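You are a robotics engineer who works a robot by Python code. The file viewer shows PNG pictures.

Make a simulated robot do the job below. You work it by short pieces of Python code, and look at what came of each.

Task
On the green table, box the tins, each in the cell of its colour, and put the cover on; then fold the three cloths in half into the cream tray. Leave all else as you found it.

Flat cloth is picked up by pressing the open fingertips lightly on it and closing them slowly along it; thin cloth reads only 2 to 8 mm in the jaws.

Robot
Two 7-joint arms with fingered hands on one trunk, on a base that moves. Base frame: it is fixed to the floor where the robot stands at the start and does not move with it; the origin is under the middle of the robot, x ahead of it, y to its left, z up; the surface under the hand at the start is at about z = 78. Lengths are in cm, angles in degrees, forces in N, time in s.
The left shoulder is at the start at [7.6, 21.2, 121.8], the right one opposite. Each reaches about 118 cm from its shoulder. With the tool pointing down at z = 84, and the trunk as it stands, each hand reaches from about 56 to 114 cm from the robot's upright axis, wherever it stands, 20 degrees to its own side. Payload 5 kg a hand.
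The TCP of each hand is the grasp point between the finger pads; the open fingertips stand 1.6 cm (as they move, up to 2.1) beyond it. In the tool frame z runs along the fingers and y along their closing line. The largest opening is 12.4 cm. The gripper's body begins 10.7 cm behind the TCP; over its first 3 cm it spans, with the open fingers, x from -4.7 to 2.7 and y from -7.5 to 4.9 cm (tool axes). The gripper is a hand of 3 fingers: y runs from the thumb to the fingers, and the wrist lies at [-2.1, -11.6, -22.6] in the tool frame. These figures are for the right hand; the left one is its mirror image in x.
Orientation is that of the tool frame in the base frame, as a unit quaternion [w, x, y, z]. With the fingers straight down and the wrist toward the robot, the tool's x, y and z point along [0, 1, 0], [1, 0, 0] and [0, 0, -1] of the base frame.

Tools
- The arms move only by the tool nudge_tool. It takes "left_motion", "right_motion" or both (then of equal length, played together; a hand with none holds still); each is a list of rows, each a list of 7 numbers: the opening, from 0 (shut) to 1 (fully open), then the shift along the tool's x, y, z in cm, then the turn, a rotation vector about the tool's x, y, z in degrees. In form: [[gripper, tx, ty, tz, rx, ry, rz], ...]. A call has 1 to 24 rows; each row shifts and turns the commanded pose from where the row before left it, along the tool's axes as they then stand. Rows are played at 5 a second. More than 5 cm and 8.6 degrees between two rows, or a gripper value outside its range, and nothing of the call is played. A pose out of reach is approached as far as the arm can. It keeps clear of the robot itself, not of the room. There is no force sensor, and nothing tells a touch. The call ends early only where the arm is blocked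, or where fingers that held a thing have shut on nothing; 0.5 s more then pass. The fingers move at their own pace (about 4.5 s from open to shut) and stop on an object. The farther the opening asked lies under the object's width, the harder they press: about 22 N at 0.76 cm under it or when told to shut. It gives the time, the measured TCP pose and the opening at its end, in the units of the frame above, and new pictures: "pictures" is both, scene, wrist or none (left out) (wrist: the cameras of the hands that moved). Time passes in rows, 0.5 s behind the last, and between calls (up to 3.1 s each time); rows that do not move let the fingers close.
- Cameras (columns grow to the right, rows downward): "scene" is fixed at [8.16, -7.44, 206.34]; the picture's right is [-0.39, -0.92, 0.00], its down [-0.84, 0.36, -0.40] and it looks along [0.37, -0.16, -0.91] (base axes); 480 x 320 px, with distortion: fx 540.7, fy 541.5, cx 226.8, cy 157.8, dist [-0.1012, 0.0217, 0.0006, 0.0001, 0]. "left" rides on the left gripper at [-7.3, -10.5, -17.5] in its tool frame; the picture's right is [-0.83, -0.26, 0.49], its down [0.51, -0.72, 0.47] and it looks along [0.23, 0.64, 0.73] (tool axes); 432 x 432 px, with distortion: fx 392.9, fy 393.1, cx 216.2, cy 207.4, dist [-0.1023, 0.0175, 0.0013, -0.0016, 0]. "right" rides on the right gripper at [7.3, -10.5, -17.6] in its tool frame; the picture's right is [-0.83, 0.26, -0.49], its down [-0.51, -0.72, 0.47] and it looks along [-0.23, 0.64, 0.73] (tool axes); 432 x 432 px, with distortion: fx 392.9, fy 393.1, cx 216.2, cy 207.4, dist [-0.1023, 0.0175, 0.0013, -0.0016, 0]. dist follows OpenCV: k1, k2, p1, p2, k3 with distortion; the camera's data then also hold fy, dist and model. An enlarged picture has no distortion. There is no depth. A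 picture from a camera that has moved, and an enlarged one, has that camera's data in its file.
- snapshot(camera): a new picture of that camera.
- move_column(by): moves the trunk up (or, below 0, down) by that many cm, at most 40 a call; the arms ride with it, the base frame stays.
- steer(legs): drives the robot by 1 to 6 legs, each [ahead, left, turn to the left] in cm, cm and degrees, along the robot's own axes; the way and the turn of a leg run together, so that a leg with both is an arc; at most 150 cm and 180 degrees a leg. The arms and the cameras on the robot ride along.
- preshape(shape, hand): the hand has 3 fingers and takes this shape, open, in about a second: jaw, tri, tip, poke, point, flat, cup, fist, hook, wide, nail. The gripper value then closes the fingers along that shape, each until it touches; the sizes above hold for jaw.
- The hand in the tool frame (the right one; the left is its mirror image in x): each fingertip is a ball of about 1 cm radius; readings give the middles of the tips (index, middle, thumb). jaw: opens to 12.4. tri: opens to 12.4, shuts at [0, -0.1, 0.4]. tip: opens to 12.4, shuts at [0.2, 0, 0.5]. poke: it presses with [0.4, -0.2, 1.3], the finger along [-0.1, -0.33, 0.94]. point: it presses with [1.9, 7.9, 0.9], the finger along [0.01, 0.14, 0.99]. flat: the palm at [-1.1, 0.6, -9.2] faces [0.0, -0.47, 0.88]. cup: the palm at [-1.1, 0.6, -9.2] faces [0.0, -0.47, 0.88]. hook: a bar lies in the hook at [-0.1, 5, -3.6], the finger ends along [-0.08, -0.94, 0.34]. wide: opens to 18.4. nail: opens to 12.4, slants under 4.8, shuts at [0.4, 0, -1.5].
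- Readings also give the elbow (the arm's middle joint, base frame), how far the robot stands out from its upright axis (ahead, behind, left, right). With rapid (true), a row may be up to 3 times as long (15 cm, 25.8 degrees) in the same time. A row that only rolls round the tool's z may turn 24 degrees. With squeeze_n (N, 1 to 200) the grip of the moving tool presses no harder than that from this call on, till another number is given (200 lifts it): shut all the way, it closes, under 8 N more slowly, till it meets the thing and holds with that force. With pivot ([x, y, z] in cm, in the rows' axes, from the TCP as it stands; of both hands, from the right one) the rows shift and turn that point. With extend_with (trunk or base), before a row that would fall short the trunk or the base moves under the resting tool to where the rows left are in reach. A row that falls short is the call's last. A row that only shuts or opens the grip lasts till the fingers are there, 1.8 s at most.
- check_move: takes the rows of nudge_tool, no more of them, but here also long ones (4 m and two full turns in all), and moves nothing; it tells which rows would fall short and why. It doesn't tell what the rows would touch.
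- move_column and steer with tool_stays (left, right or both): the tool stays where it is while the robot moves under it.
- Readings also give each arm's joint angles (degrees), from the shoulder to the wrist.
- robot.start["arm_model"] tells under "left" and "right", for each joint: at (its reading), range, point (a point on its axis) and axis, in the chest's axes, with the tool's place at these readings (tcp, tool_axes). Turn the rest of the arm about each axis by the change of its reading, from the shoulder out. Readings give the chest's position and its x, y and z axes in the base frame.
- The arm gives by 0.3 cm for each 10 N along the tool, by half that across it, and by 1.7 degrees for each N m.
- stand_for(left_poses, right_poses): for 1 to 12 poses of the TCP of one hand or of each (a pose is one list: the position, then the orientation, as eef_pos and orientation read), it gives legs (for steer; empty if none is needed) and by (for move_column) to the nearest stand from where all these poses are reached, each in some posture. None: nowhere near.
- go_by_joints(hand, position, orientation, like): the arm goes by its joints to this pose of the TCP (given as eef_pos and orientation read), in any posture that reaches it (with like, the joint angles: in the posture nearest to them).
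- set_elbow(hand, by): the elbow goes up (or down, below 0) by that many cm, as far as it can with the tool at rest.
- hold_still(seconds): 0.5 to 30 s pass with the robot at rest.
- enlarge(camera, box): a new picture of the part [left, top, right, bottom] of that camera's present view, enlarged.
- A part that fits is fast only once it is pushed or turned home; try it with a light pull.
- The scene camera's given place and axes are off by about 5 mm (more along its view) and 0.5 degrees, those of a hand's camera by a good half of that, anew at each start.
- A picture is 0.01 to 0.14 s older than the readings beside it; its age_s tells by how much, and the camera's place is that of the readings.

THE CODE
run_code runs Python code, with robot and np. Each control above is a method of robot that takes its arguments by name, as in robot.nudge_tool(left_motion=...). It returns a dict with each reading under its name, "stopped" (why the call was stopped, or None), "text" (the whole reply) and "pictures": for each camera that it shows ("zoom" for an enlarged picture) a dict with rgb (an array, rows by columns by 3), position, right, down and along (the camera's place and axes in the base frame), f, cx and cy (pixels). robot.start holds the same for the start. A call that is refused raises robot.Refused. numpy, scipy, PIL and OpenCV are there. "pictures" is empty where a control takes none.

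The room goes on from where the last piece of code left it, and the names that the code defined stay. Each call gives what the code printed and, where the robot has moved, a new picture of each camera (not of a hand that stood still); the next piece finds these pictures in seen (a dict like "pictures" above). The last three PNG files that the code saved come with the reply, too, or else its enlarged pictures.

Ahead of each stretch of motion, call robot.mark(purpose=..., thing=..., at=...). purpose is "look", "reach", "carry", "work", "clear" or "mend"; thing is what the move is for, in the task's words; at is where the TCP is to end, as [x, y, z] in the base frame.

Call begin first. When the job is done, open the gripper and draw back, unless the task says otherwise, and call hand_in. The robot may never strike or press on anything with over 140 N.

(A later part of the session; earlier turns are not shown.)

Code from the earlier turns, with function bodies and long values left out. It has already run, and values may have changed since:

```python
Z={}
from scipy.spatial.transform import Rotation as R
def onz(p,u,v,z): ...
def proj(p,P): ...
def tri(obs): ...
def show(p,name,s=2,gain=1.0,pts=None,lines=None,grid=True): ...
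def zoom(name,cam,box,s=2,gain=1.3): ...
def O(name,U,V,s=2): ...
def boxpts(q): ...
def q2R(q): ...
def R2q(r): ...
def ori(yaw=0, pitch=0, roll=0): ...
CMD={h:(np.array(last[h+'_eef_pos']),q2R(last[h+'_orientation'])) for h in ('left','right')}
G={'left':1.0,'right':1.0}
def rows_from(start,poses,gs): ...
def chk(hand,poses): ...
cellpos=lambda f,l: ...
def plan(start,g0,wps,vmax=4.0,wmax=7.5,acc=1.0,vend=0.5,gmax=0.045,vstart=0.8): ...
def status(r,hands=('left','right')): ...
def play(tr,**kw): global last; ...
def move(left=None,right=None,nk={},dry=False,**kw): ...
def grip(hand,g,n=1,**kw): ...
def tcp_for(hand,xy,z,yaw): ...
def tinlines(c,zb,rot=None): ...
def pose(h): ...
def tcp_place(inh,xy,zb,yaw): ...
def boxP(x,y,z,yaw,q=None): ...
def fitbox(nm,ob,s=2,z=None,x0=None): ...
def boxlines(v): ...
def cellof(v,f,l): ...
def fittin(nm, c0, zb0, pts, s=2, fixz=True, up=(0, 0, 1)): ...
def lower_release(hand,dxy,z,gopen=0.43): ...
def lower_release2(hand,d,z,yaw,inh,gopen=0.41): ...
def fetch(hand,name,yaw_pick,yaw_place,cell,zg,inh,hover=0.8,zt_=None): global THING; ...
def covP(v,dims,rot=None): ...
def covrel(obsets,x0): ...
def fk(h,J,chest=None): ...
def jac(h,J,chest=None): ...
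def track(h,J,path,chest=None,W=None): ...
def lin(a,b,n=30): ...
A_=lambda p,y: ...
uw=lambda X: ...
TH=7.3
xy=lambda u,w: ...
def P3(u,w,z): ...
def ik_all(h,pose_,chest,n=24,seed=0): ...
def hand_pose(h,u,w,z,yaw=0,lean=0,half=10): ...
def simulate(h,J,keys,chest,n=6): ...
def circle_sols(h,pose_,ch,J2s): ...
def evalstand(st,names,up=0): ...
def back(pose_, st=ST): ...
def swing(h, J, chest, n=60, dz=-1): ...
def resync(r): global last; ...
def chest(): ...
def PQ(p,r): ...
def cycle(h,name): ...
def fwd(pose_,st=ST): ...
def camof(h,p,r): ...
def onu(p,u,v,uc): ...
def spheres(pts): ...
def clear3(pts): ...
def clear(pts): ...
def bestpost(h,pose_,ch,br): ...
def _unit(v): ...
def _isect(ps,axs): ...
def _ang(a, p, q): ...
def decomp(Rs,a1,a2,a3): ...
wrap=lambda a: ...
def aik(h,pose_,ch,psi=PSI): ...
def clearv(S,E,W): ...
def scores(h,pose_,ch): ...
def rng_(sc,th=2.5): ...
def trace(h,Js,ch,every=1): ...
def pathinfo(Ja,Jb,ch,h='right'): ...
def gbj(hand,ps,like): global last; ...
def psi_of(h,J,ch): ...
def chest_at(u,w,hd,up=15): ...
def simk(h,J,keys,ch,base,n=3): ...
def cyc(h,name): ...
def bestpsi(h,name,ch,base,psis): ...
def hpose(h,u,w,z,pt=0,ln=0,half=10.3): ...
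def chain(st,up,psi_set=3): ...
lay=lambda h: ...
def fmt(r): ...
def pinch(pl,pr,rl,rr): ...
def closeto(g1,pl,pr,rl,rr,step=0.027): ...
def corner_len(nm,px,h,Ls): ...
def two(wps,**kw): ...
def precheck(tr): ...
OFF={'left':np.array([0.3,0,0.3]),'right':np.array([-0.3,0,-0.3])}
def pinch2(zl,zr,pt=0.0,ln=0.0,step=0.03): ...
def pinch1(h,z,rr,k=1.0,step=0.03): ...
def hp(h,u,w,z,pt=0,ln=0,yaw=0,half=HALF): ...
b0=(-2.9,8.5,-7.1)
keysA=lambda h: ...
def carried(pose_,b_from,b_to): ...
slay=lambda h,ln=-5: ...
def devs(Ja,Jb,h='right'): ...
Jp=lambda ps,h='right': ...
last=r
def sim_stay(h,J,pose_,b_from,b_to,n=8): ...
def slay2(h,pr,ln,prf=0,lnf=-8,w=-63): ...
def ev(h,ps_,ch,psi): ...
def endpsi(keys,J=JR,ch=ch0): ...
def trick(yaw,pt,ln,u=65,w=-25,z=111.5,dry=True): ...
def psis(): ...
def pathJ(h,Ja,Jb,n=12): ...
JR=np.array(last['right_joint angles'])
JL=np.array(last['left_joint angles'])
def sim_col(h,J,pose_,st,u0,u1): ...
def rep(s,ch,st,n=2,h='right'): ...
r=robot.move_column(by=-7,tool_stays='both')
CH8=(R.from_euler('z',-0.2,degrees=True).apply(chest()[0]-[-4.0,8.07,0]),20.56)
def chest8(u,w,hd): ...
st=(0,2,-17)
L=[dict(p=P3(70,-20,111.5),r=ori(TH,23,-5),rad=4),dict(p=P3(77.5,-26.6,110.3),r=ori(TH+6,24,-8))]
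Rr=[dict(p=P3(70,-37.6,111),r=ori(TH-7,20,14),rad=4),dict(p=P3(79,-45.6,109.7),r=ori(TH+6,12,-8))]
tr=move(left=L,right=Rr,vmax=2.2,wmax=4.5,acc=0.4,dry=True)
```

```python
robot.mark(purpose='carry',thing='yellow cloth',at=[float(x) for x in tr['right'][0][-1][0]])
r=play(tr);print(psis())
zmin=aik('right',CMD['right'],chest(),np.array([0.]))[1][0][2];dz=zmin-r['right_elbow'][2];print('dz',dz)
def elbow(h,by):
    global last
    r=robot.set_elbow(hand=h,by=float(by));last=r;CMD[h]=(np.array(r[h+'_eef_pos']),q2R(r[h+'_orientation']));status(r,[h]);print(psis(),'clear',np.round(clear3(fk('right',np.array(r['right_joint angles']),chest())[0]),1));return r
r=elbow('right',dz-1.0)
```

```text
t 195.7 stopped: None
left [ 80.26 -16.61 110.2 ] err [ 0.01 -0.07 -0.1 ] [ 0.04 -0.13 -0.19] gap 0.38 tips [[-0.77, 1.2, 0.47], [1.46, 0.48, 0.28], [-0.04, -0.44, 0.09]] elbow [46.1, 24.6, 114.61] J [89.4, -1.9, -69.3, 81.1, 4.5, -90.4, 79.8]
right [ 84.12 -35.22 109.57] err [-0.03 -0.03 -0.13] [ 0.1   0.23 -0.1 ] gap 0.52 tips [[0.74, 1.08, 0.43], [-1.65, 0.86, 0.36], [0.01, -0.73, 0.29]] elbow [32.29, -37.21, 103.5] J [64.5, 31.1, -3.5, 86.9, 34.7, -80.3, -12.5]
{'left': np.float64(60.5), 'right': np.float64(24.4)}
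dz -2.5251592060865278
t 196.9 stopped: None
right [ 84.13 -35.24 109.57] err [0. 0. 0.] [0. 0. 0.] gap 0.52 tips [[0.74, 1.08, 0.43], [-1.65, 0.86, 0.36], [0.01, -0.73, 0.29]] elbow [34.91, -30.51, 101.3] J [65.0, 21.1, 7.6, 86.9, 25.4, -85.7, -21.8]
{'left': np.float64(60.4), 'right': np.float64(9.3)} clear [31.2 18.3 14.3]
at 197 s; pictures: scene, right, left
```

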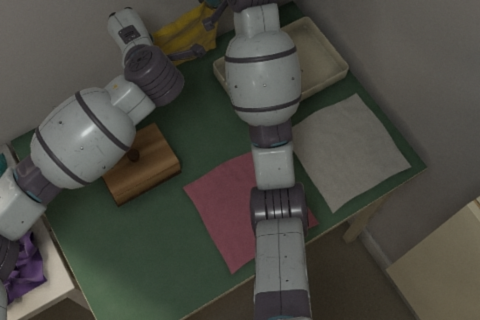

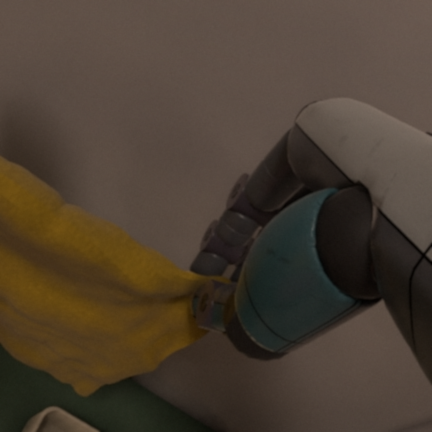

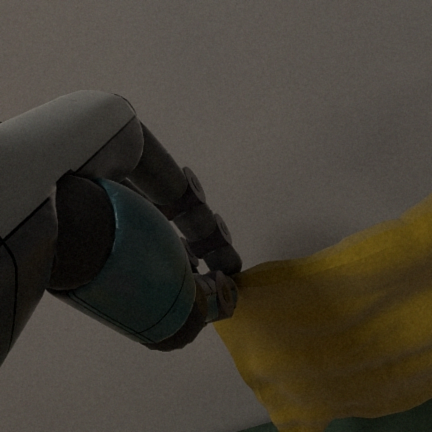

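```python
JR=np.array(last['right_joint angles']);JL=np.array(last['left_joint angles'])
def hr(u,w,z,yaw,pt,ln): return (hp('right',u,w,z)[0],ori(TH+yaw,pt,ln))
for st in [(0,2,-17),(0,5,-20),(0,7,-23)]:
    ch=chest8(*st);pR=carried(CMD['right'],b0,st);pL=carried(CMD['left'],b0,st)
    for yaw,pt,ln in [(0,-5,-5),(-15,-5,-3),(-25,-5,0),(-25,-15,0),(-25,10,0),(-35,0,3)]:
        s=simk('right',JR,[pR,hr(75.5,-63,100,yaw*.6,pt+10,ln),hr(63,-63,88,yaw,pt,ln),hr(73,-63,81.5,yaw*.3,3,-5)],ch,st,n=2)
        print(st,(yaw,pt,ln),rep(s,ch,st))
    s=simk('left',JL,[pL]+slay2('left',-5,-5,0,-6),ch,st,n=2);print('  left',rep(s,ch,st,h='left'))
```

```text
(0, 2, -17) (0, -5, -5) e0.0 psi [ 9. 16. 11.] cab [7. 8. 4. 0. 3. 6.] wall 4.7 tab 12 rad [58. 54. 54.] lim [45. 51. 32.]
(0, 2, -17) (-15, -5, -3) e0.0 psi [ 8. 14. 11.] cab [8. 9. 5. 1. 4. 6.] wall 5.7 tab 11 rad [57. 52. 54.] lim [44. 53. 33.]
(0, 2, -17) (-25, -5, 0) e0.0 psi [ 6. 11. 11.] cab [8. 9. 6. 3. 4. 6.] wall 6.3 tab 10 rad [57. 52. 53.] lim [44. 54. 32.]
(0, 2, -17) (-25, -15, 0) e0.0 psi [ 8. 12. 12.] cab [ 9. 11.  7.  4.  5.  6.] wall 5.2 tab 12 rad [59. 54. 53.] lim [44. 52. 25.]
(0, 2, -17) (-25, 10, 0) e0.0 psi [ 4.  8. 11.] cab [7. 7. 5. 4. 4. 6.] wall 6.4 tab 8 rad [53. 47. 53.] lim [42. 54. 39.]
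(0, 2, -17) (-35, 0, 3) e0.0 psi [ 4.  7. 11.] cab [8. 9. 6. 4. 5. 6.] wall 7.0 tab 8 rad [55. 49. 53.] lim [42. 55. 35.]
  left e0.0 psi [59. 59. 54. 56. 56.] cab [39. 39. 39. 39. 35. 30. 35. 38. 38. 38.] wall 28.2 tab 18 rad [49. 48. 44. 44. 46.] lim [ 5. 39. 26.]
(0, 5, -20) (0, -5, -5) e0.0 psi [ 9. 16. 10.] cab [7. 9. 5. 2. 5. 8.] wall 4.7 tab 14 rad [59. 55. 56.] lim [44. 40. 35.]
(0, 5, -20) (-15, -5, -3) e0.0 psi [ 7. 13. 10.] cab [ 7. 10.  6.  3.  5.  8.] wall 5.7 tab 13 rad [58. 54. 55.] lim [43. 43. 35.]
(0, 5, -20) (-25, -5, 0) e0.0 psi [ 6. 11. 10.] cab [ 8. 10.  7.  4.  6.  8.] wall 6.3 tab 12 rad [58. 53. 55.] lim [43. 45. 35.]
(0, 5, -20) (-25, -15, 0) e0.0 psi [ 7. 12. 10.] cab [ 8. 12.  8.  5.  6.  8.] wall 5.2 tab 15 rad [60. 56. 55.] lim [43. 42. 29.]
(0, 5, -20) (-25, 10, 0) e0.0 psi [3. 8. 9.] cab [7. 8. 6. 5. 6. 8.] wall 6.4 tab 9 rad [54. 48. 55.] lim [41. 44. 41.]
(0, 5, -20) (-35, 0, 3) e0.0 psi [ 4.  7. 10.] cab [ 8. 10.  7.  6.  6.  8.] wall 7.0 tab 10 rad [56. 50. 55.] lim [41. 46. 37.]
  left e0.0 psi [59. 59. 54. 56. 55.] cab [38. 38. 39. 39. 35. 30. 35. 37. 38. 38.] wall 28.2 tab 18 rad [49. 48. 44. 44. 47.] lim [ 3. 31. 26.]
(0, 7, -23) (0, -5, -5) e0.0 psi [ 8. 15.  8.] cab [ 6. 10.  6.  3.  6.  9.] wall 4.7 tab 16 rad [59. 56. 57.] lim [42. 29. 36.]
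(0, 7, -23) (-15, -5, -3) e0.0 psi [ 7. 13.  8.] cab [ 7. 10.  7.  4.  6.  9.] wall 5.7 tab 15 rad [59. 55. 57.] lim [41. 33. 36.]
(0, 7, -23) (-25, -5, 0) e0.0 psi [ 5. 10.  9.] cab [ 7. 11.  7.  5.  7.  9.] wall 6.3 tab 14 rad [58. 54. 56.] lim [41. 35. 36.]
(0, 7, -23) (-25, -15, 0) e0.0 psi [ 6. 12.  9.] cab [ 8. 13.  9.  6.  7.  9.] wall 5.2 tab 18 rad [60. 57. 56.] lim [41. 31. 32.]
(0, 7, -23) (-25, 10, 0) e0.0 psi [3. 7. 8.] cab [7. 9. 7. 6. 7. 9.] wall 6.4 tab 11 rad [55. 49. 56.] lim [40. 35. 41.]
(0, 7, -23) (-35, 0, 3) e0.0 psi [3. 7. 9.] cab [ 8. 10.  8.  6.  7.  9.] wall 7.0 tab 12 rad [57. 52. 56.] lim [40. 37. 38.]
  left e0.0 psi [59. 59. 54. 56. 55.] cab [36. 38. 39. 39. 35. 30. 35. 37. 38. 38.] wall 28.2 tab 18 rad [49. 49. 45. 44. 47.] lim [ 3. 28. 26.]
at 197 s; pictures: none, as the robot has not moved
```

```python
st=(0,5,-20)
robot.mark(purpose='carry',thing='yellow cloth',at=[float(x) for x in carried(CMD['right'],b0,st)[0]])
r=robot.steer(legs=[[3.6,-2.7,-12.9]]);resync(r);status(r)
x,y,hd=r['robot x, y, heading'];b1=(*uw(np.array([x,y,0])),hd-TH);print(b1,psis(),[uw(CMD[h][0]).round(1) for h in CMD])
print(np.round(clear3(fk('right',np.array(r['right_joint angles']),chest())[0]),1))
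zoom('Sy9','scene',[170,0,430,173],2)
zoom('Ly9','left',[0,0,432,432],2,1.6);zoom('Ry9','right',[0,0,432,432],2,1.6)
```

```text
t 198.9 stopped: None
left [ 75.74 -38.01 110.23] err [0. 0. 0.] [0. 0. 0.] gap 0.38 tips [[-0.77, 1.2, 0.47], [1.46, 0.48, 0.28], [-0.04, -0.44, 0.09]] elbow [51.69, 9.79, 114.61] J [89.4, -1.9, -69.2, 81.2, 4.5, -90.4, 79.7]
right [ 75.36 -57.07 109.56] err [0. 0. 0.] [0. 0. 0.] gap 0.52 tips [[0.74, 1.08, 0.43], [-1.65, 0.86, 0.36], [0.01, -0.73, 0.29]] elbow [28.42, -41.39, 101.29] J [65.0, 21.2, 7.4, 86.9, 25.3, -85.5, -21.9]
(np.float64(0.0795368813441785), np.float64(5.736390318354047), -20.0) {'left': np.float64(60.4), 'right': np.float64(9.6)} [array([ 70.3, -47.3]), array([ 67.5, -66.2])]
[14.4  5.8 14.5]
at 200 s; pictures: scene, right, left, Sy9.png, Ly9.png, Ry9.png
```

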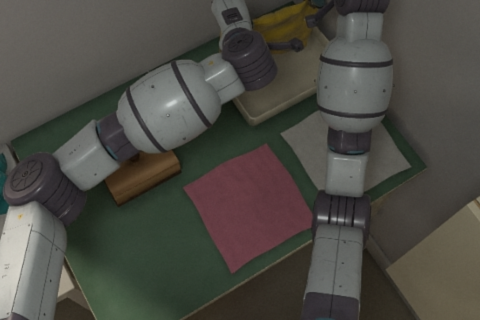

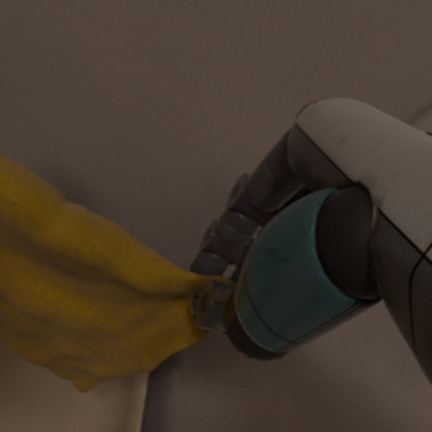

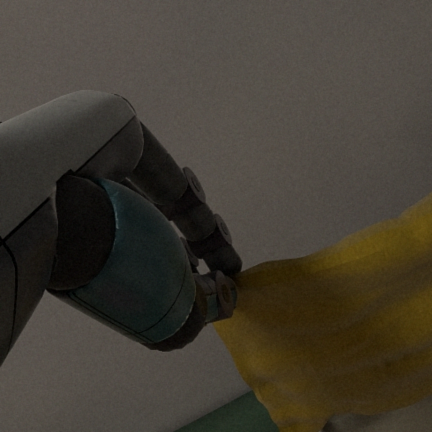

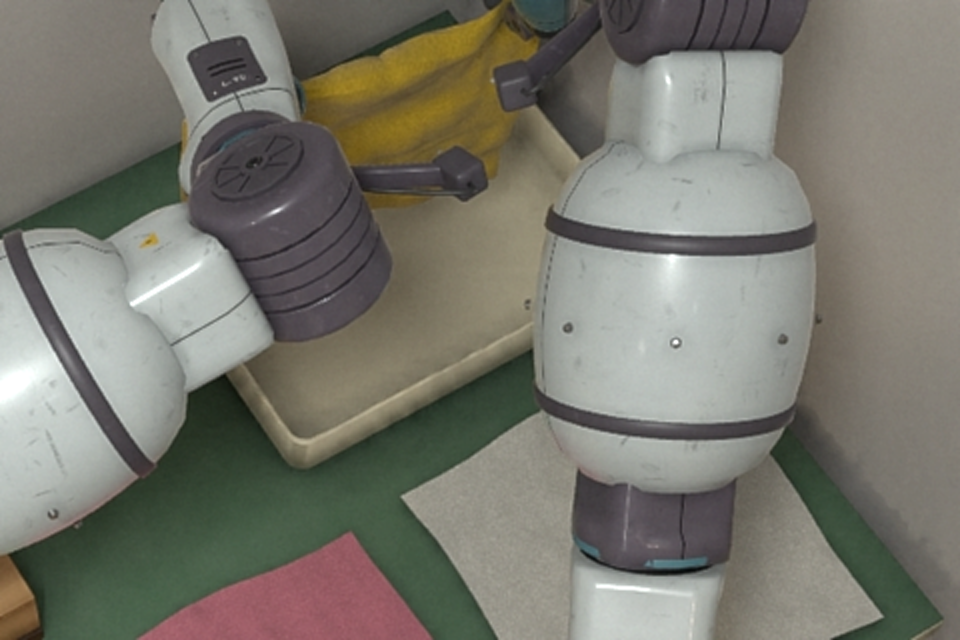

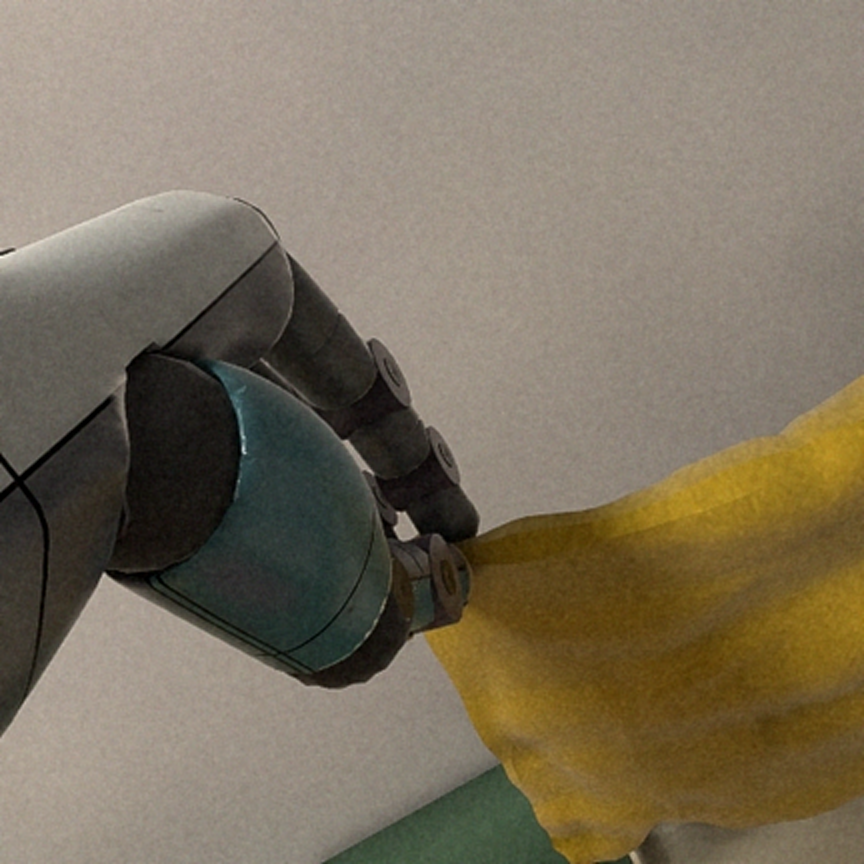

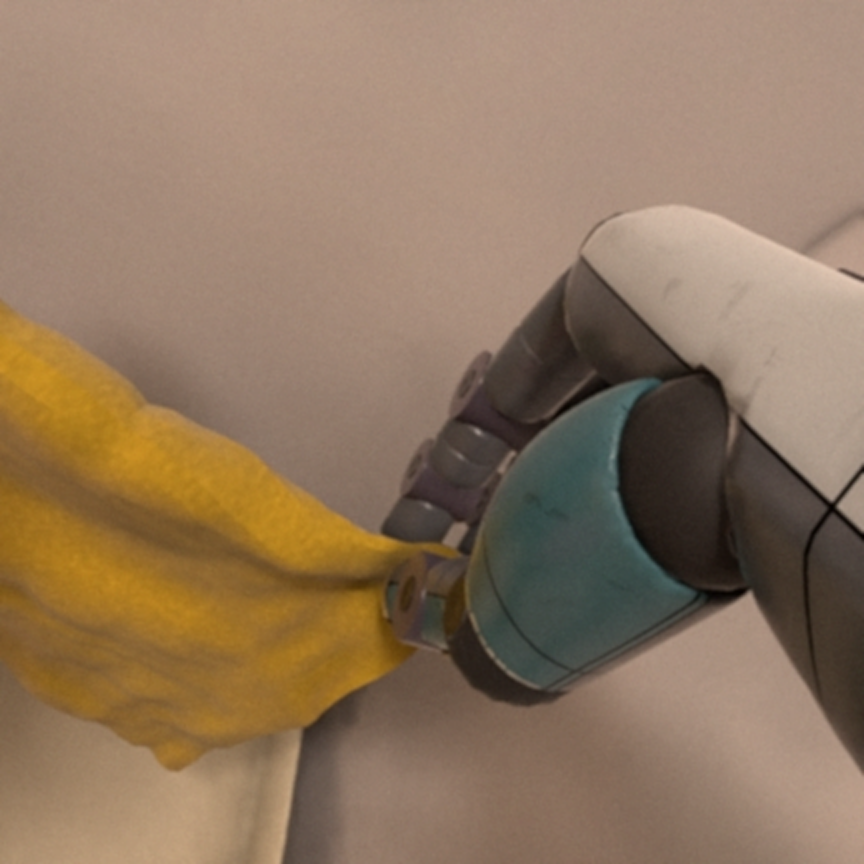

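```python
zoom('Sy9b','scene',[240,0,330,60],2)
for h,n in (('left','Ly9'),('right','Ry9')):
    print(h,'cam in scene',(proj(Z['Sy9b'],Z[n]['position'])*2+.5).round(),'tcp',(proj(Z['Sy9b'],CMD[h][0])*2+.5).round())
show(Z['all'],'all_',2,1.3)
X,e=tri([O('Ry9',178,768),O('Sy9',497,178)]);print('BR',uw(X),X[2],e)
for z in (86,88,90): print(z,uw(onz(*O('Ry9',178,768),z)),uw(onz(*O('Sy9',497,178),z)),uw(onz(*O('Sy9',390,207),z)),'L',uw(onz(*O('Ly9',700,822),z)),uw(onz(*O('Ly9',595,864),z)))
for z in (81.5,82.5): print('rim',z,[uw(onz(*O('Ry9',*p),z)).round(1) for p in [(302,735),(279,860)]])
```

```text
left cam in scene [[598. 473.]] tcp [[-40. 282.]]
right cam in scene [[756. 245.]] tcp [[777.  36.]]
BR [ 65.28 -65.15] 96.38349006168063 [0.27790302858469856, 0.27790302858469906]
86 [ 68.96 -69.38] [ 70.94 -70.26] [ 72.75 -62.03] L [ 74.92 -51.23] [ 75.57 -45.7 ]
88 [ 68.21 -68.61] [ 69.88 -69.23] [ 71.66 -61.14] L [ 73.71 -51.17] [ 74.32 -45.93]
90 [ 67.47 -67.84] [ 68.82 -68.2 ] [ 70.57 -60.25] L [ 72.5 -51.1] [ 73.08 -46.17]
rim 81.5 [array([ 74.7, -78.5]), array([ 67.6, -78.4])]
rim 82.5 [array([ 74.2, -78. ]), array([ 67.3, -77.8])]
at 202 s; pictures: Sy9b.png, all_.png
```

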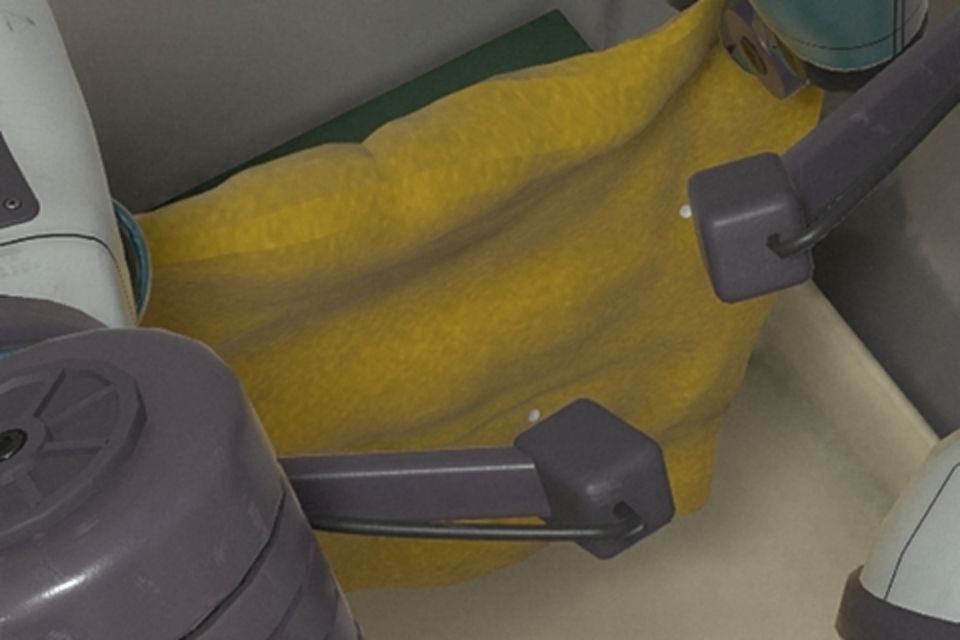

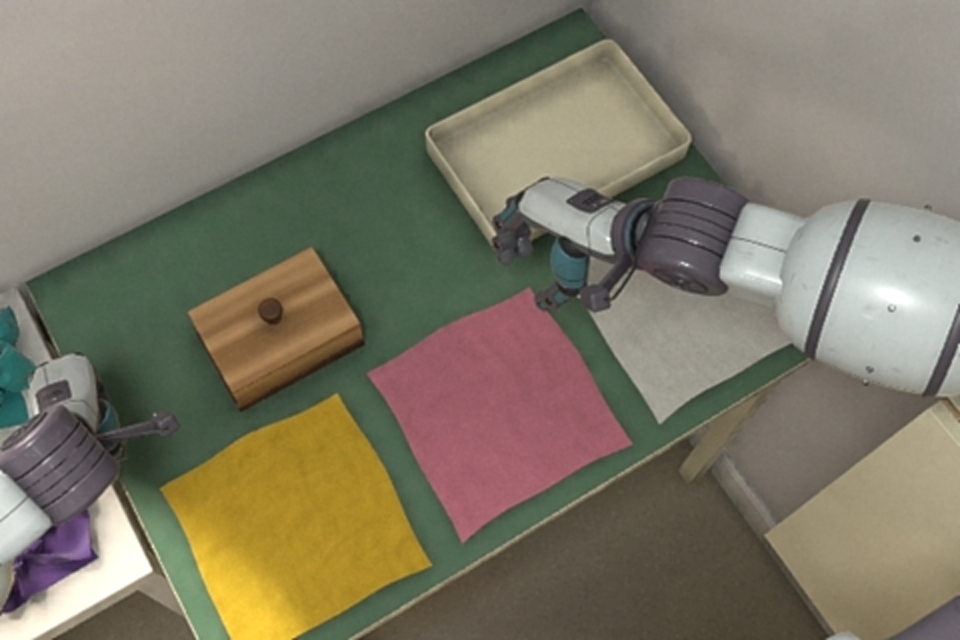

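```python
zoom('Str','scene',[230,95,290,135],2)
for z in (78,80,81,82,83):
    print(z,'NL',uw(onz(*O('Sy9',303,440),z)).round(1),'NLbot',uw(onz(*O('Sy9',303,467),z)).round(1),[uw(onz(*O('all',*p),z)).round(1) for p in [(425,130),(609,38),(693,136)]])
```

```text
78 NL [ 62.9 -49. ] NLbot [ 61.  -47.8] [array([ 83.8, -48.3]), array([ 84.2, -80.5]), array([ 63.5, -81.3])]
80 NL [ 62.  -48.3] NLbot [ 60.1 -47.2] [array([ 82.7, -47.7]), array([ 83. , -79.4]), array([ 62.6, -80.2])]
81 NL [ 61.6 -48. ] NLbot [ 59.7 -46.9] [array([ 82.1, -47.4]), array([ 82.4, -78.9]), array([ 62.2, -79.6])]
82 NL [ 61.1 -47.7] NLbot [ 59.3 -46.6] [array([ 81.5, -47.1]), array([ 81.8, -78.3]), array([ 61.7, -79. ])]
83 NL [ 60.7 -47.4] NLbot [ 58.9 -46.3] [array([ 80.9, -46.7]), array([ 81.2, -77.7]), array([ 61.3, -78.5])]
at 202 s; pictures: Str.png
```

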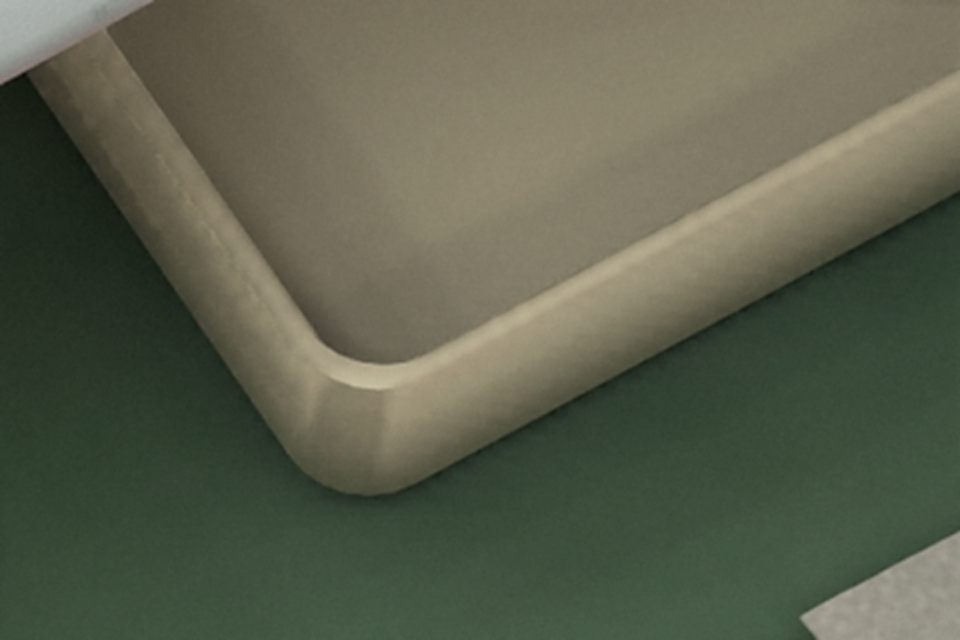

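```python
WC=-62.2
def pair(wps,half=9.35,**kw):
    """wps: (u,w,z,(yaw,pt,ln) left,(yaw,pt,ln) right,dict)"""
    W={'left':[],'right':[]}
    for u,w,z,ol,orr,d in wps:
        for h,s,o in (('left',1,ol),('right',-1,orr)):
            e=dict(d);hf=e.pop('half',half);e['p']=P3(u+OFF[h][0],w+s*hf,z+OFF[h][2]);e['r']=ori(TH+o[0],o[1],o[2]);W[h].append(e)
    return move(left=W['left'],right=W['right'],**kw)
def full(tr):
    precheck(tr);n=len(tr['left'][0]);k=int(np.ceil(n/24));idx=list(range(n-1,-1,-k))[::-1]
    print(robot.check_move(**{h+'_motion':rows_from(CMD[h],[tr[h][0][i] for i in idx],[tr[h][1][i] for i in idx]) for h in tr})['text'][:500])
tr=pair([(77,WC,108.5,(-3,22,-5),(-6,6,-4),dict(rad=4)),(77.3,WC,102.5,(-3,22,-5),(-8,3,-3),dict(rad=1.5,v=1.3)),(70.5,WC,95.5,(-3,18,-4),(-13,-2,-2),dict(v=1.1))],vmax=2.0,wmax=4.5,acc=0.3,dry=True)
full(tr)
```

```text
rows 21
left err 0.01 clear [29.3 36.2 24.9] lim [ 77.  10.  74.  50. 159.  25.  88.] end psi 58 elbow [46. -4.] 112.0
right err 0.02 clear [ 6.8  6.1 15.2] lim [ 89.  43. 140.  49. 139.  30. 144.] end psi 10 elbow [ 25. -45.] 105.0
every row is in reach
left fingertips at the last pose, as now bent (base frame): [[78.2, -44.2, 95.7], [77.3, -41.9, 95.6], [76.5, -43.5, 95.6]]
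right fingertips at the last pose, as now bent (base frame): [[79.8, -61.4, 94.7], [79.4, -63.8, 94.9], [77.9, -62.0, 95.0]]
at 202 s; pictures: scene
```

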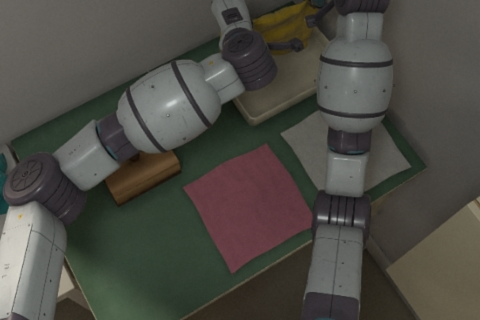

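```python
tr=pair([(77,WC,108.5,(-3,22,-5),(-6,6,-4),dict(rad=4)),(77.3,WC,102.5,(-3,22,-5),(-8,3,-3),dict(rad=1.5,v=1.3)),(70.5,WC,95.5,(-3,18,-4),(-13,-2,-2),dict(v=1.1))],half=9.48,vmax=2.0,wmax=4.5,acc=0.3,dry=True)
robot.mark(purpose='work',thing='yellow cloth',at=[float(x) for x in tr['right'][0][-1][0]])
r=play(tr);print(psis(),np.round(clear3(fk('right',np.array(r['right_joint angles']),chest())[0]),1))
zoom('Sy10','scene',[200,0,380,120],2)
zoom('Ly10','left',[0,0,432,432],2,1.7);zoom('Ry10','right',[0,0,432,432],2,1.7)
```

```text
rows 21
t 205.0 stopped: None
left [ 82.65 -42.68 101.71] err [5.73 0.62 5.91] [-0.45 -3.58 -0.35] gap 0.38 tips [[-0.77, 1.2, 0.47], [1.46, 0.48, 0.28], [-0.04, -0.44, 0.09]] elbow [50.31, 2.2, 121.41] J [98.8, -11.2, -87.6, 53.1, 19.5, -77.2, 91.1]
right [ 84.26 -61.52 100.84] err [5.52 0.66 5.64] [-1.   -4.26  3.81] gap 0.52 tips [[0.74, 1.08, 0.43], [-1.65, 0.86, 0.36], [0.01, -0.73, 0.29]] elbow [34.79, -41.61, 109.79] J [78.5, 20.0, 3.0, 52.3, 23.5, -75.3, -26.4]
{'left': np.float64(80.9), 'right': np.float64(7.9)} [ 6.7 10.5 22.9]
at 206 s; pictures: scene, right, left, Sy10.png, Ly10.png, Ry10.png
```

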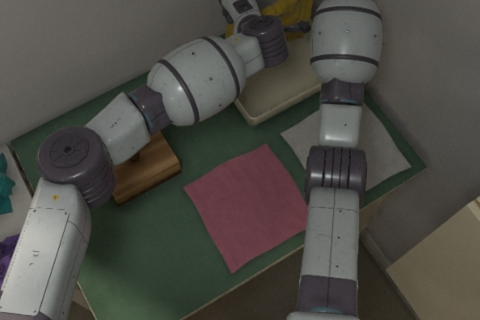

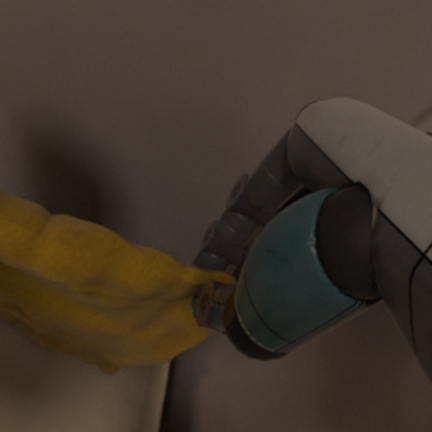

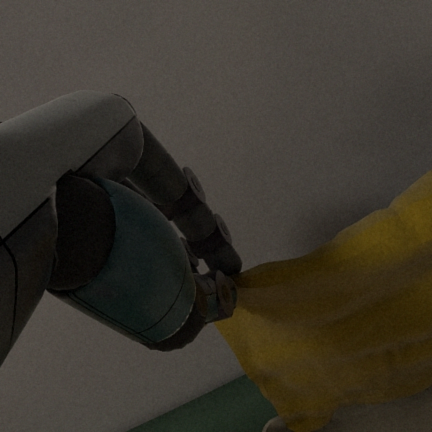

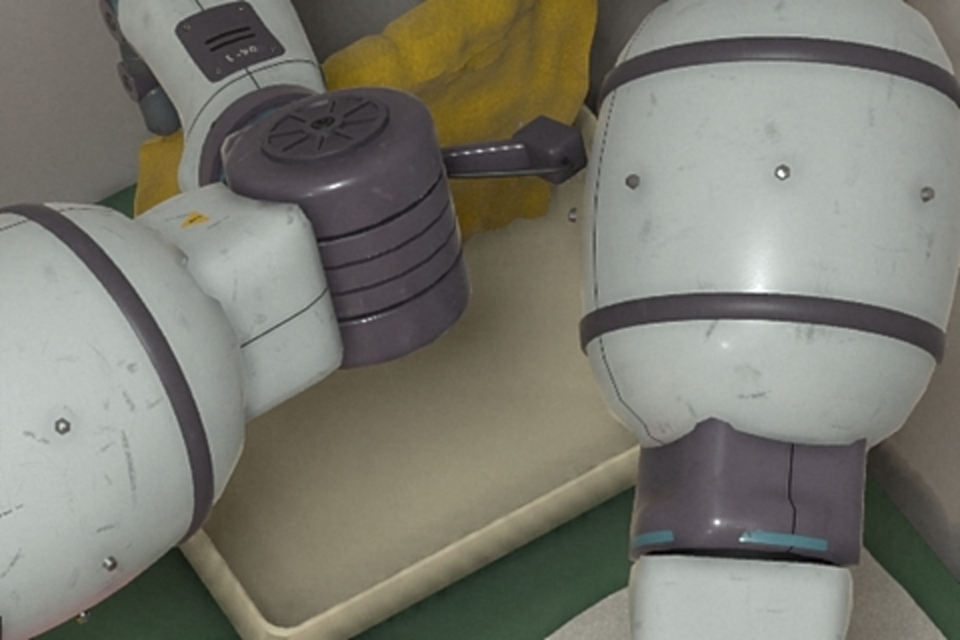

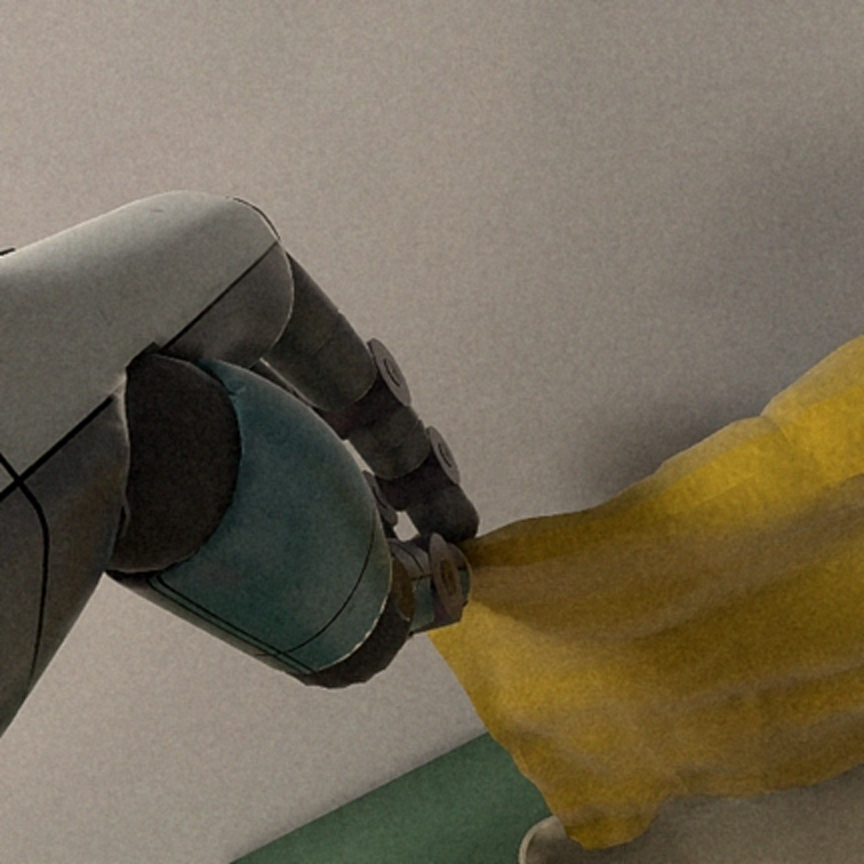

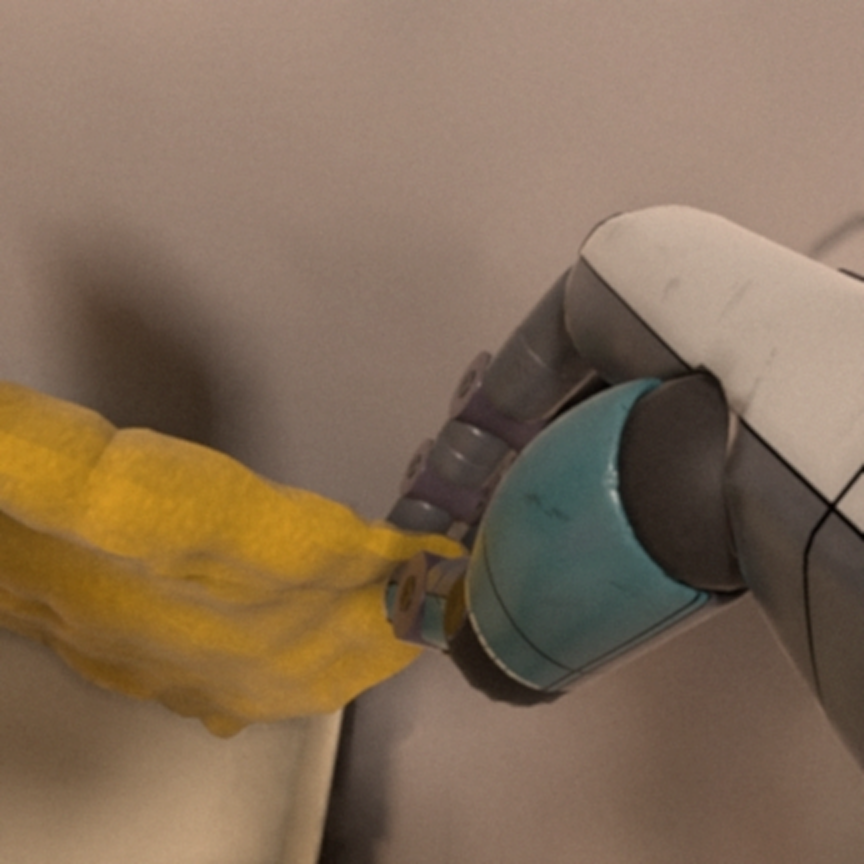

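```python
print(r['text'])
for z in (78.7,80,82): print(z,'BR',uw(onz(*O('Ry10',225,737),z)).round(1),uw(onz(*O('Sy10',548,215),z)).round(1),'BL',uw(onz(*O('Ly10',590,850),z)).round(1),'mid',uw(onz(*O('Ly10',760,792),z)).round(1),uw(onz(*O('Ry10',60,660),z)).round(1))
```

```text
t: 205.0
left_eef_pos: [82.65, -42.68, 101.71]
left_orientation: [0.157, 0.674, 0.714, 0.109]
left_finger_gap: 0.38
left_shape: jaw
left_fingertips: [[-0.77, 1.2, 0.47], [1.46, 0.48, 0.28], [-0.04, -0.44, 0.09]]
left_joint angles: [98.8, -11.2, -87.6, 53.1, 19.5, -77.2, 91.1]
left_elbow: [50.31, 2.2, 121.41]
left hand out of reach, approached as far as the arm can: row 13 (row 13: the arm would meet the other arm; short by 0.8 cm and 0.0 degrees)
right_eef_pos: [84.26, -61.52, 100.84]
right_orientation: [0.031, 0.719, 0.695, -0.003]
right_finger_gap: 0.52
right_shape: jaw
right_fingertips: [[0.74, 1.08, 0.43], [-1.65, 0.86, 0.36], [0.01, -0.73, 0.29]]
right_joint angles: [78.5, 20.0, 3.0, 52.3, 23.5, -75.3, -26.4]
right_elbow: [34.79, -41.61, 109.79]
left joints allow a turn about the tool's z of: [120.0, 0.0]
right joints allow a turn about the tool's z of: [0.0, -30.0]
trunk travel left (down, up): [-49.3, 7.0]
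robot x, y, heading: [-0.64, 5.7, -12.7]
stands out: [104.0, 26.0, 29.0, 56.0]
chest position: [2.45, 4.52, 131.3]
chest axes: [[0.9132, -0.2096, -0.3495], [0.2238, 0.9746, 0.0001], [0.3406, -0.0783, 0.9369]]
78.7 BR [ 75.1 -73.6] [ 77.2 -74.7] BL [ 80.6 -49.6] mid [ 79.7 -58.1] [ 76.5 -64.9]
80 BR [ 74.8 -73.2] [ 76.5 -74. ] BL [ 79.9 -49.9] mid [ 79.  -58.1] [ 76.2 -64.8]
82 BR [ 74.4 -72.6] [ 75.4 -73. ] BL [ 78.7 -50.3] mid [ 77.9 -58.1] [ 75.6 -64.7]
at 206 s; pictures: none, as the robot has not moved
```

```python
c=robot.check_move(left_motion=[[0,0,0,0,0,0,0]],right_motion=[[0,0,0,0,0,0,0]]);print(c['text'])
for h in ('left','right'):
    print(h,'measured tips',(q2R(r[h+'_orientation']).apply(r[h+'_fingertips'])+r[h+'_eef_pos']).round(1).tolist(),'row13',(tr[h][0][12][1].apply(r[h+'_fingertips'])+tr[h][0][12][0]).round(1).tolist())
zoom('Ly10b','left',[250,320,432,432],2,2.0);zoom('Ry10b','right',[0,290,190,410],2,2.0);zoom('Sy10b','scene',[270,10,324,55],2,1.6)
```

```text
every row is in reach
left fingertips at the last pose, as now bent (base frame): [[84.0, -43.4, 101.8], [83.1, -41.1, 101.6], [82.3, -42.7, 101.5]]
right fingertips at the last pose, as now bent (base frame): [[85.3, -60.8, 100.5], [85.0, -63.2, 100.7], [83.4, -61.5, 100.6]]
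left measured tips [[84.0, -43.4, 101.8], [83.1, -41.2, 101.5], [82.3, -42.8, 101.5]] row13 [[83.5, -43.3, 101.3], [82.6, -41.2, 101.0], [81.8, -42.7, 101.0]]
right measured tips [[85.4, -60.8, 100.4], [85.1, -63.2, 100.6], [83.5, -61.5, 100.5]] row13 [[85.3, -60.8, 100.5], [85.0, -63.2, 100.6], [83.5, -61.5, 100.6]]
at 207 s; pictures: scene, Ly10b.png, Ry10b.png, Sy10b.png
```

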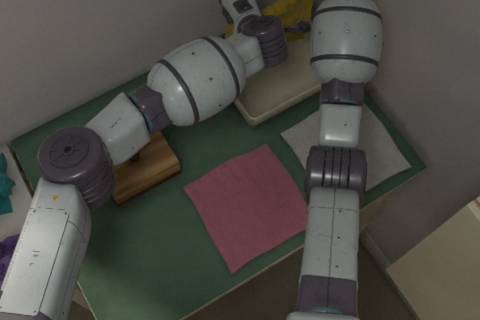

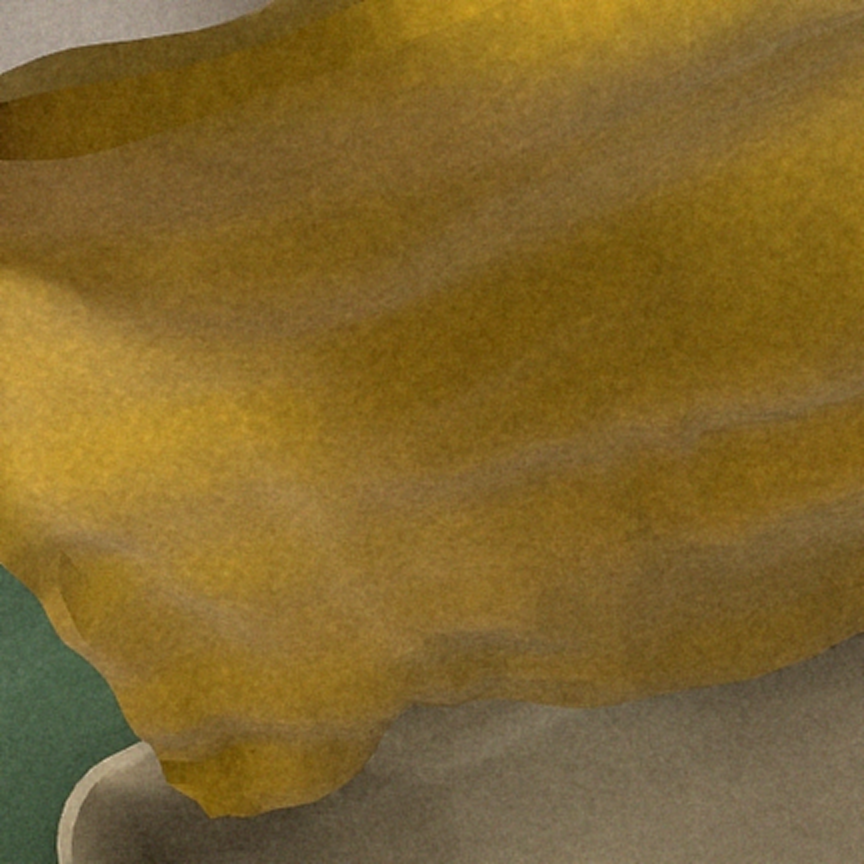

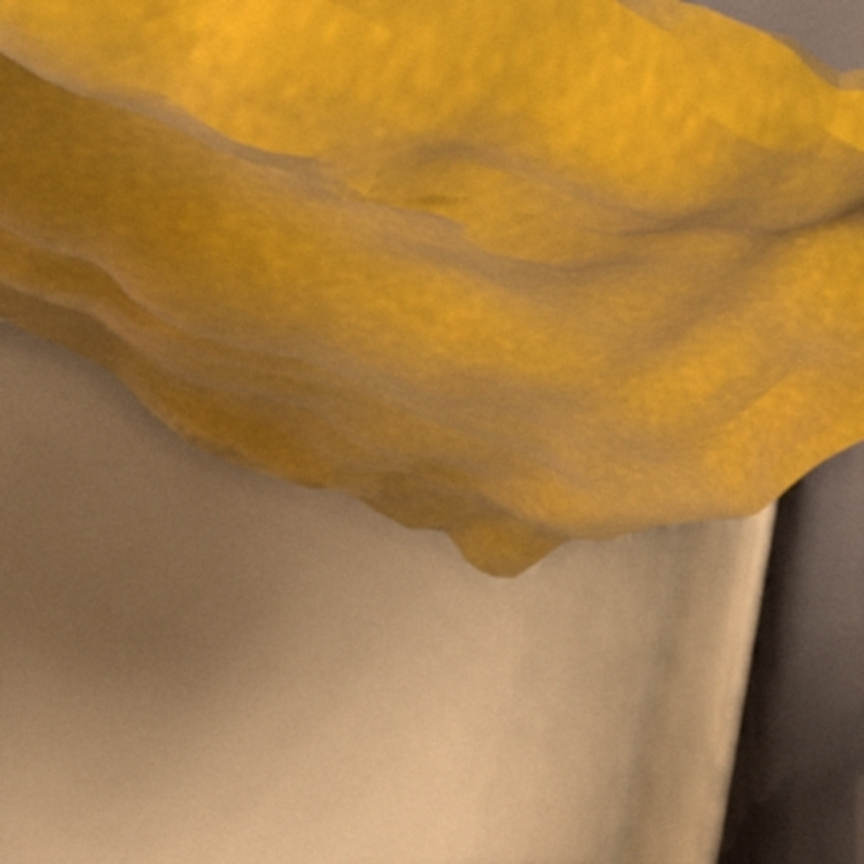

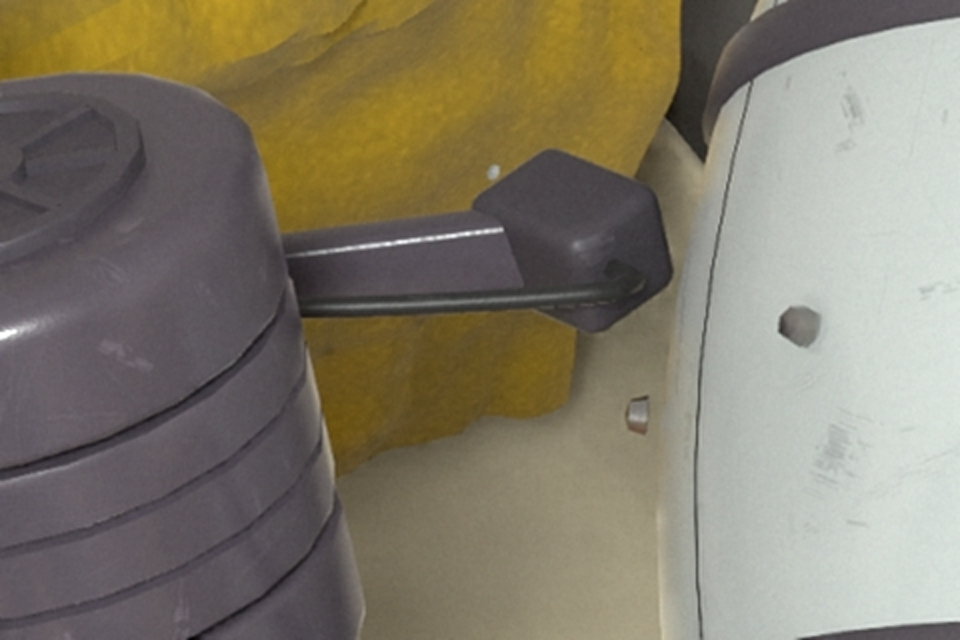

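```python
resync(r)
_play=play
def play(tr,**kw):
    global last
    N=len(next(iter(tr.values()))[0]);nch=int(np.ceil(N/24));cuts=np.linspace(0,N,nch+1).round().astype(int)
    for a,b in zip(cuts[:-1],cuts[1:]):
        args={h+'_motion':rows_from(CMD[h],ps[a:b],gs[a:b]) for h,(ps,gs) in tr.items()}
        r=robot.nudge_tool(**args,**kw);last=r
        for h,(ps,gs) in tr.items(): CMD[h]=(np.array(ps[b-1][0]),ps[b-1][1]);G[h]=gs[b-1]
        if r['stopped'] or 'out of reach' in r['text']:
            print(r['text']);status(r,tr.keys())
            for h in tr: CMD[h]=(np.array(r[h+'_eef_pos']),q2R(r[h+'_orientation']))
            raise RuntimeError('stopped')
    status(r,tr.keys());return r
def body(h,J,ch):
    pts,_,tcp,Rt=fk(h,J,ch);sx=1 if h=='right' else -1;E,Wr=pts[3],pts[5]
    cam=[(tcp+Rt@np.array([7.3*sx,-10.5,-17.6]),2.3)]
    arm=[(E+(Wr-E)*t,r_) for t,r_ in((.3,6.5),(.5,7.5),(.65,7.5),(.85,5.5),(1,5.5))]+[(E,8)]+[(tcp+Rt@np.array([-1.5*sx,y_,z_]),r_) for y_,z_,r_ in ((-7,-18,5),(-1,-11,4.5),(0,-4,3))]
    return cam,arm
def selfclear(JL_,JR_,ch):
    cl,al=body('left',JL_,ch);cr,ar=body('right',JR_,ch);d=lambda A,B:min(np.linalg.norm(a-b)-ra-rb for a,ra in A for b,rb in B)
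    return d(cl,ar),d(cr,al),d(cl,cr),d(al,ar)
print('now',np.round(selfclear(np.array(r['left_joint angles']),np.array(r['right_joint angles']),chest()),1))
def full(tr):
    precheck(tr);ch=chest();n=len(next(iter(tr.values()))[0])
    Js={h:([x[0] for x in track(h,last[h+'_joint angles'],tr[h][0],ch)] if h in tr else [np.array(last[h+'_joint angles'])]*n) for h in ('left','right')}
    sc=np.array([selfclear(a,b,ch) for a,b in zip(Js['left'],Js['right'])]);print('self (Lcam-Rarm,Rcam-Larm,cams,arms) min',sc.min(0).round(1),'end',sc[-1].round(1))
    k=int(np.ceil(n/24));idx=list(range(n-1,-1,-k))[::-1]
    print(robot.check_move(**{h+'_motion':rows_from(CMD[h],[tr[h][0][i] for i in idx],[tr[h][1][i] for i in idx]) for h in tr})['text'].split('left fingertips')[0][:500])
def wp(u,w,z,yaw,pt,ln,**d): return dict(p=P3(u,w,z),r=ori(TH+yaw,pt,ln),**d)
print([np.r_[uw(CMD[h][0]),CMD[h][0][2]].round(1) for h in CMD])
tr=move(left=[wp(74.3,-53,101.3,-10,13,-5,rad=1),wp(69.2,-53,95.8,-17,7,-3)],right=[wp(75.6,-72,100.6,-9,3,-3,rad=1),wp(69.8,-72,95.2,-14,0,-2)],vmax=1.1,wmax=3.5,acc=0.3,dry=True);full(tr)
```

```text
now [0.3 5.8 3.5 2.6]
[array([ 76.6, -52.8, 101.7]), array([ 75.8, -71.7, 100.8])]
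rows 11
left err 0.01 clear [30.2 40.1 31.6] lim [ 71.  13.  60.  52. 133.  39.  83.] end psi 76 elbow [51. -2.] 119.0
right err 0.01 clear [ 6.6  6.6 16.8] lim [ 93.  43. 142.  51. 140.  37. 145.] end psi 10 elbow [ 25. -45.] 104.0
self (Lcam-Rarm,Rcam-Larm,cams,arms) min [0.6 6.1 3.1 3.5] end [1.  6.5 4.3 6.3]
every row is in reach
at 207 s; pictures: scene
```

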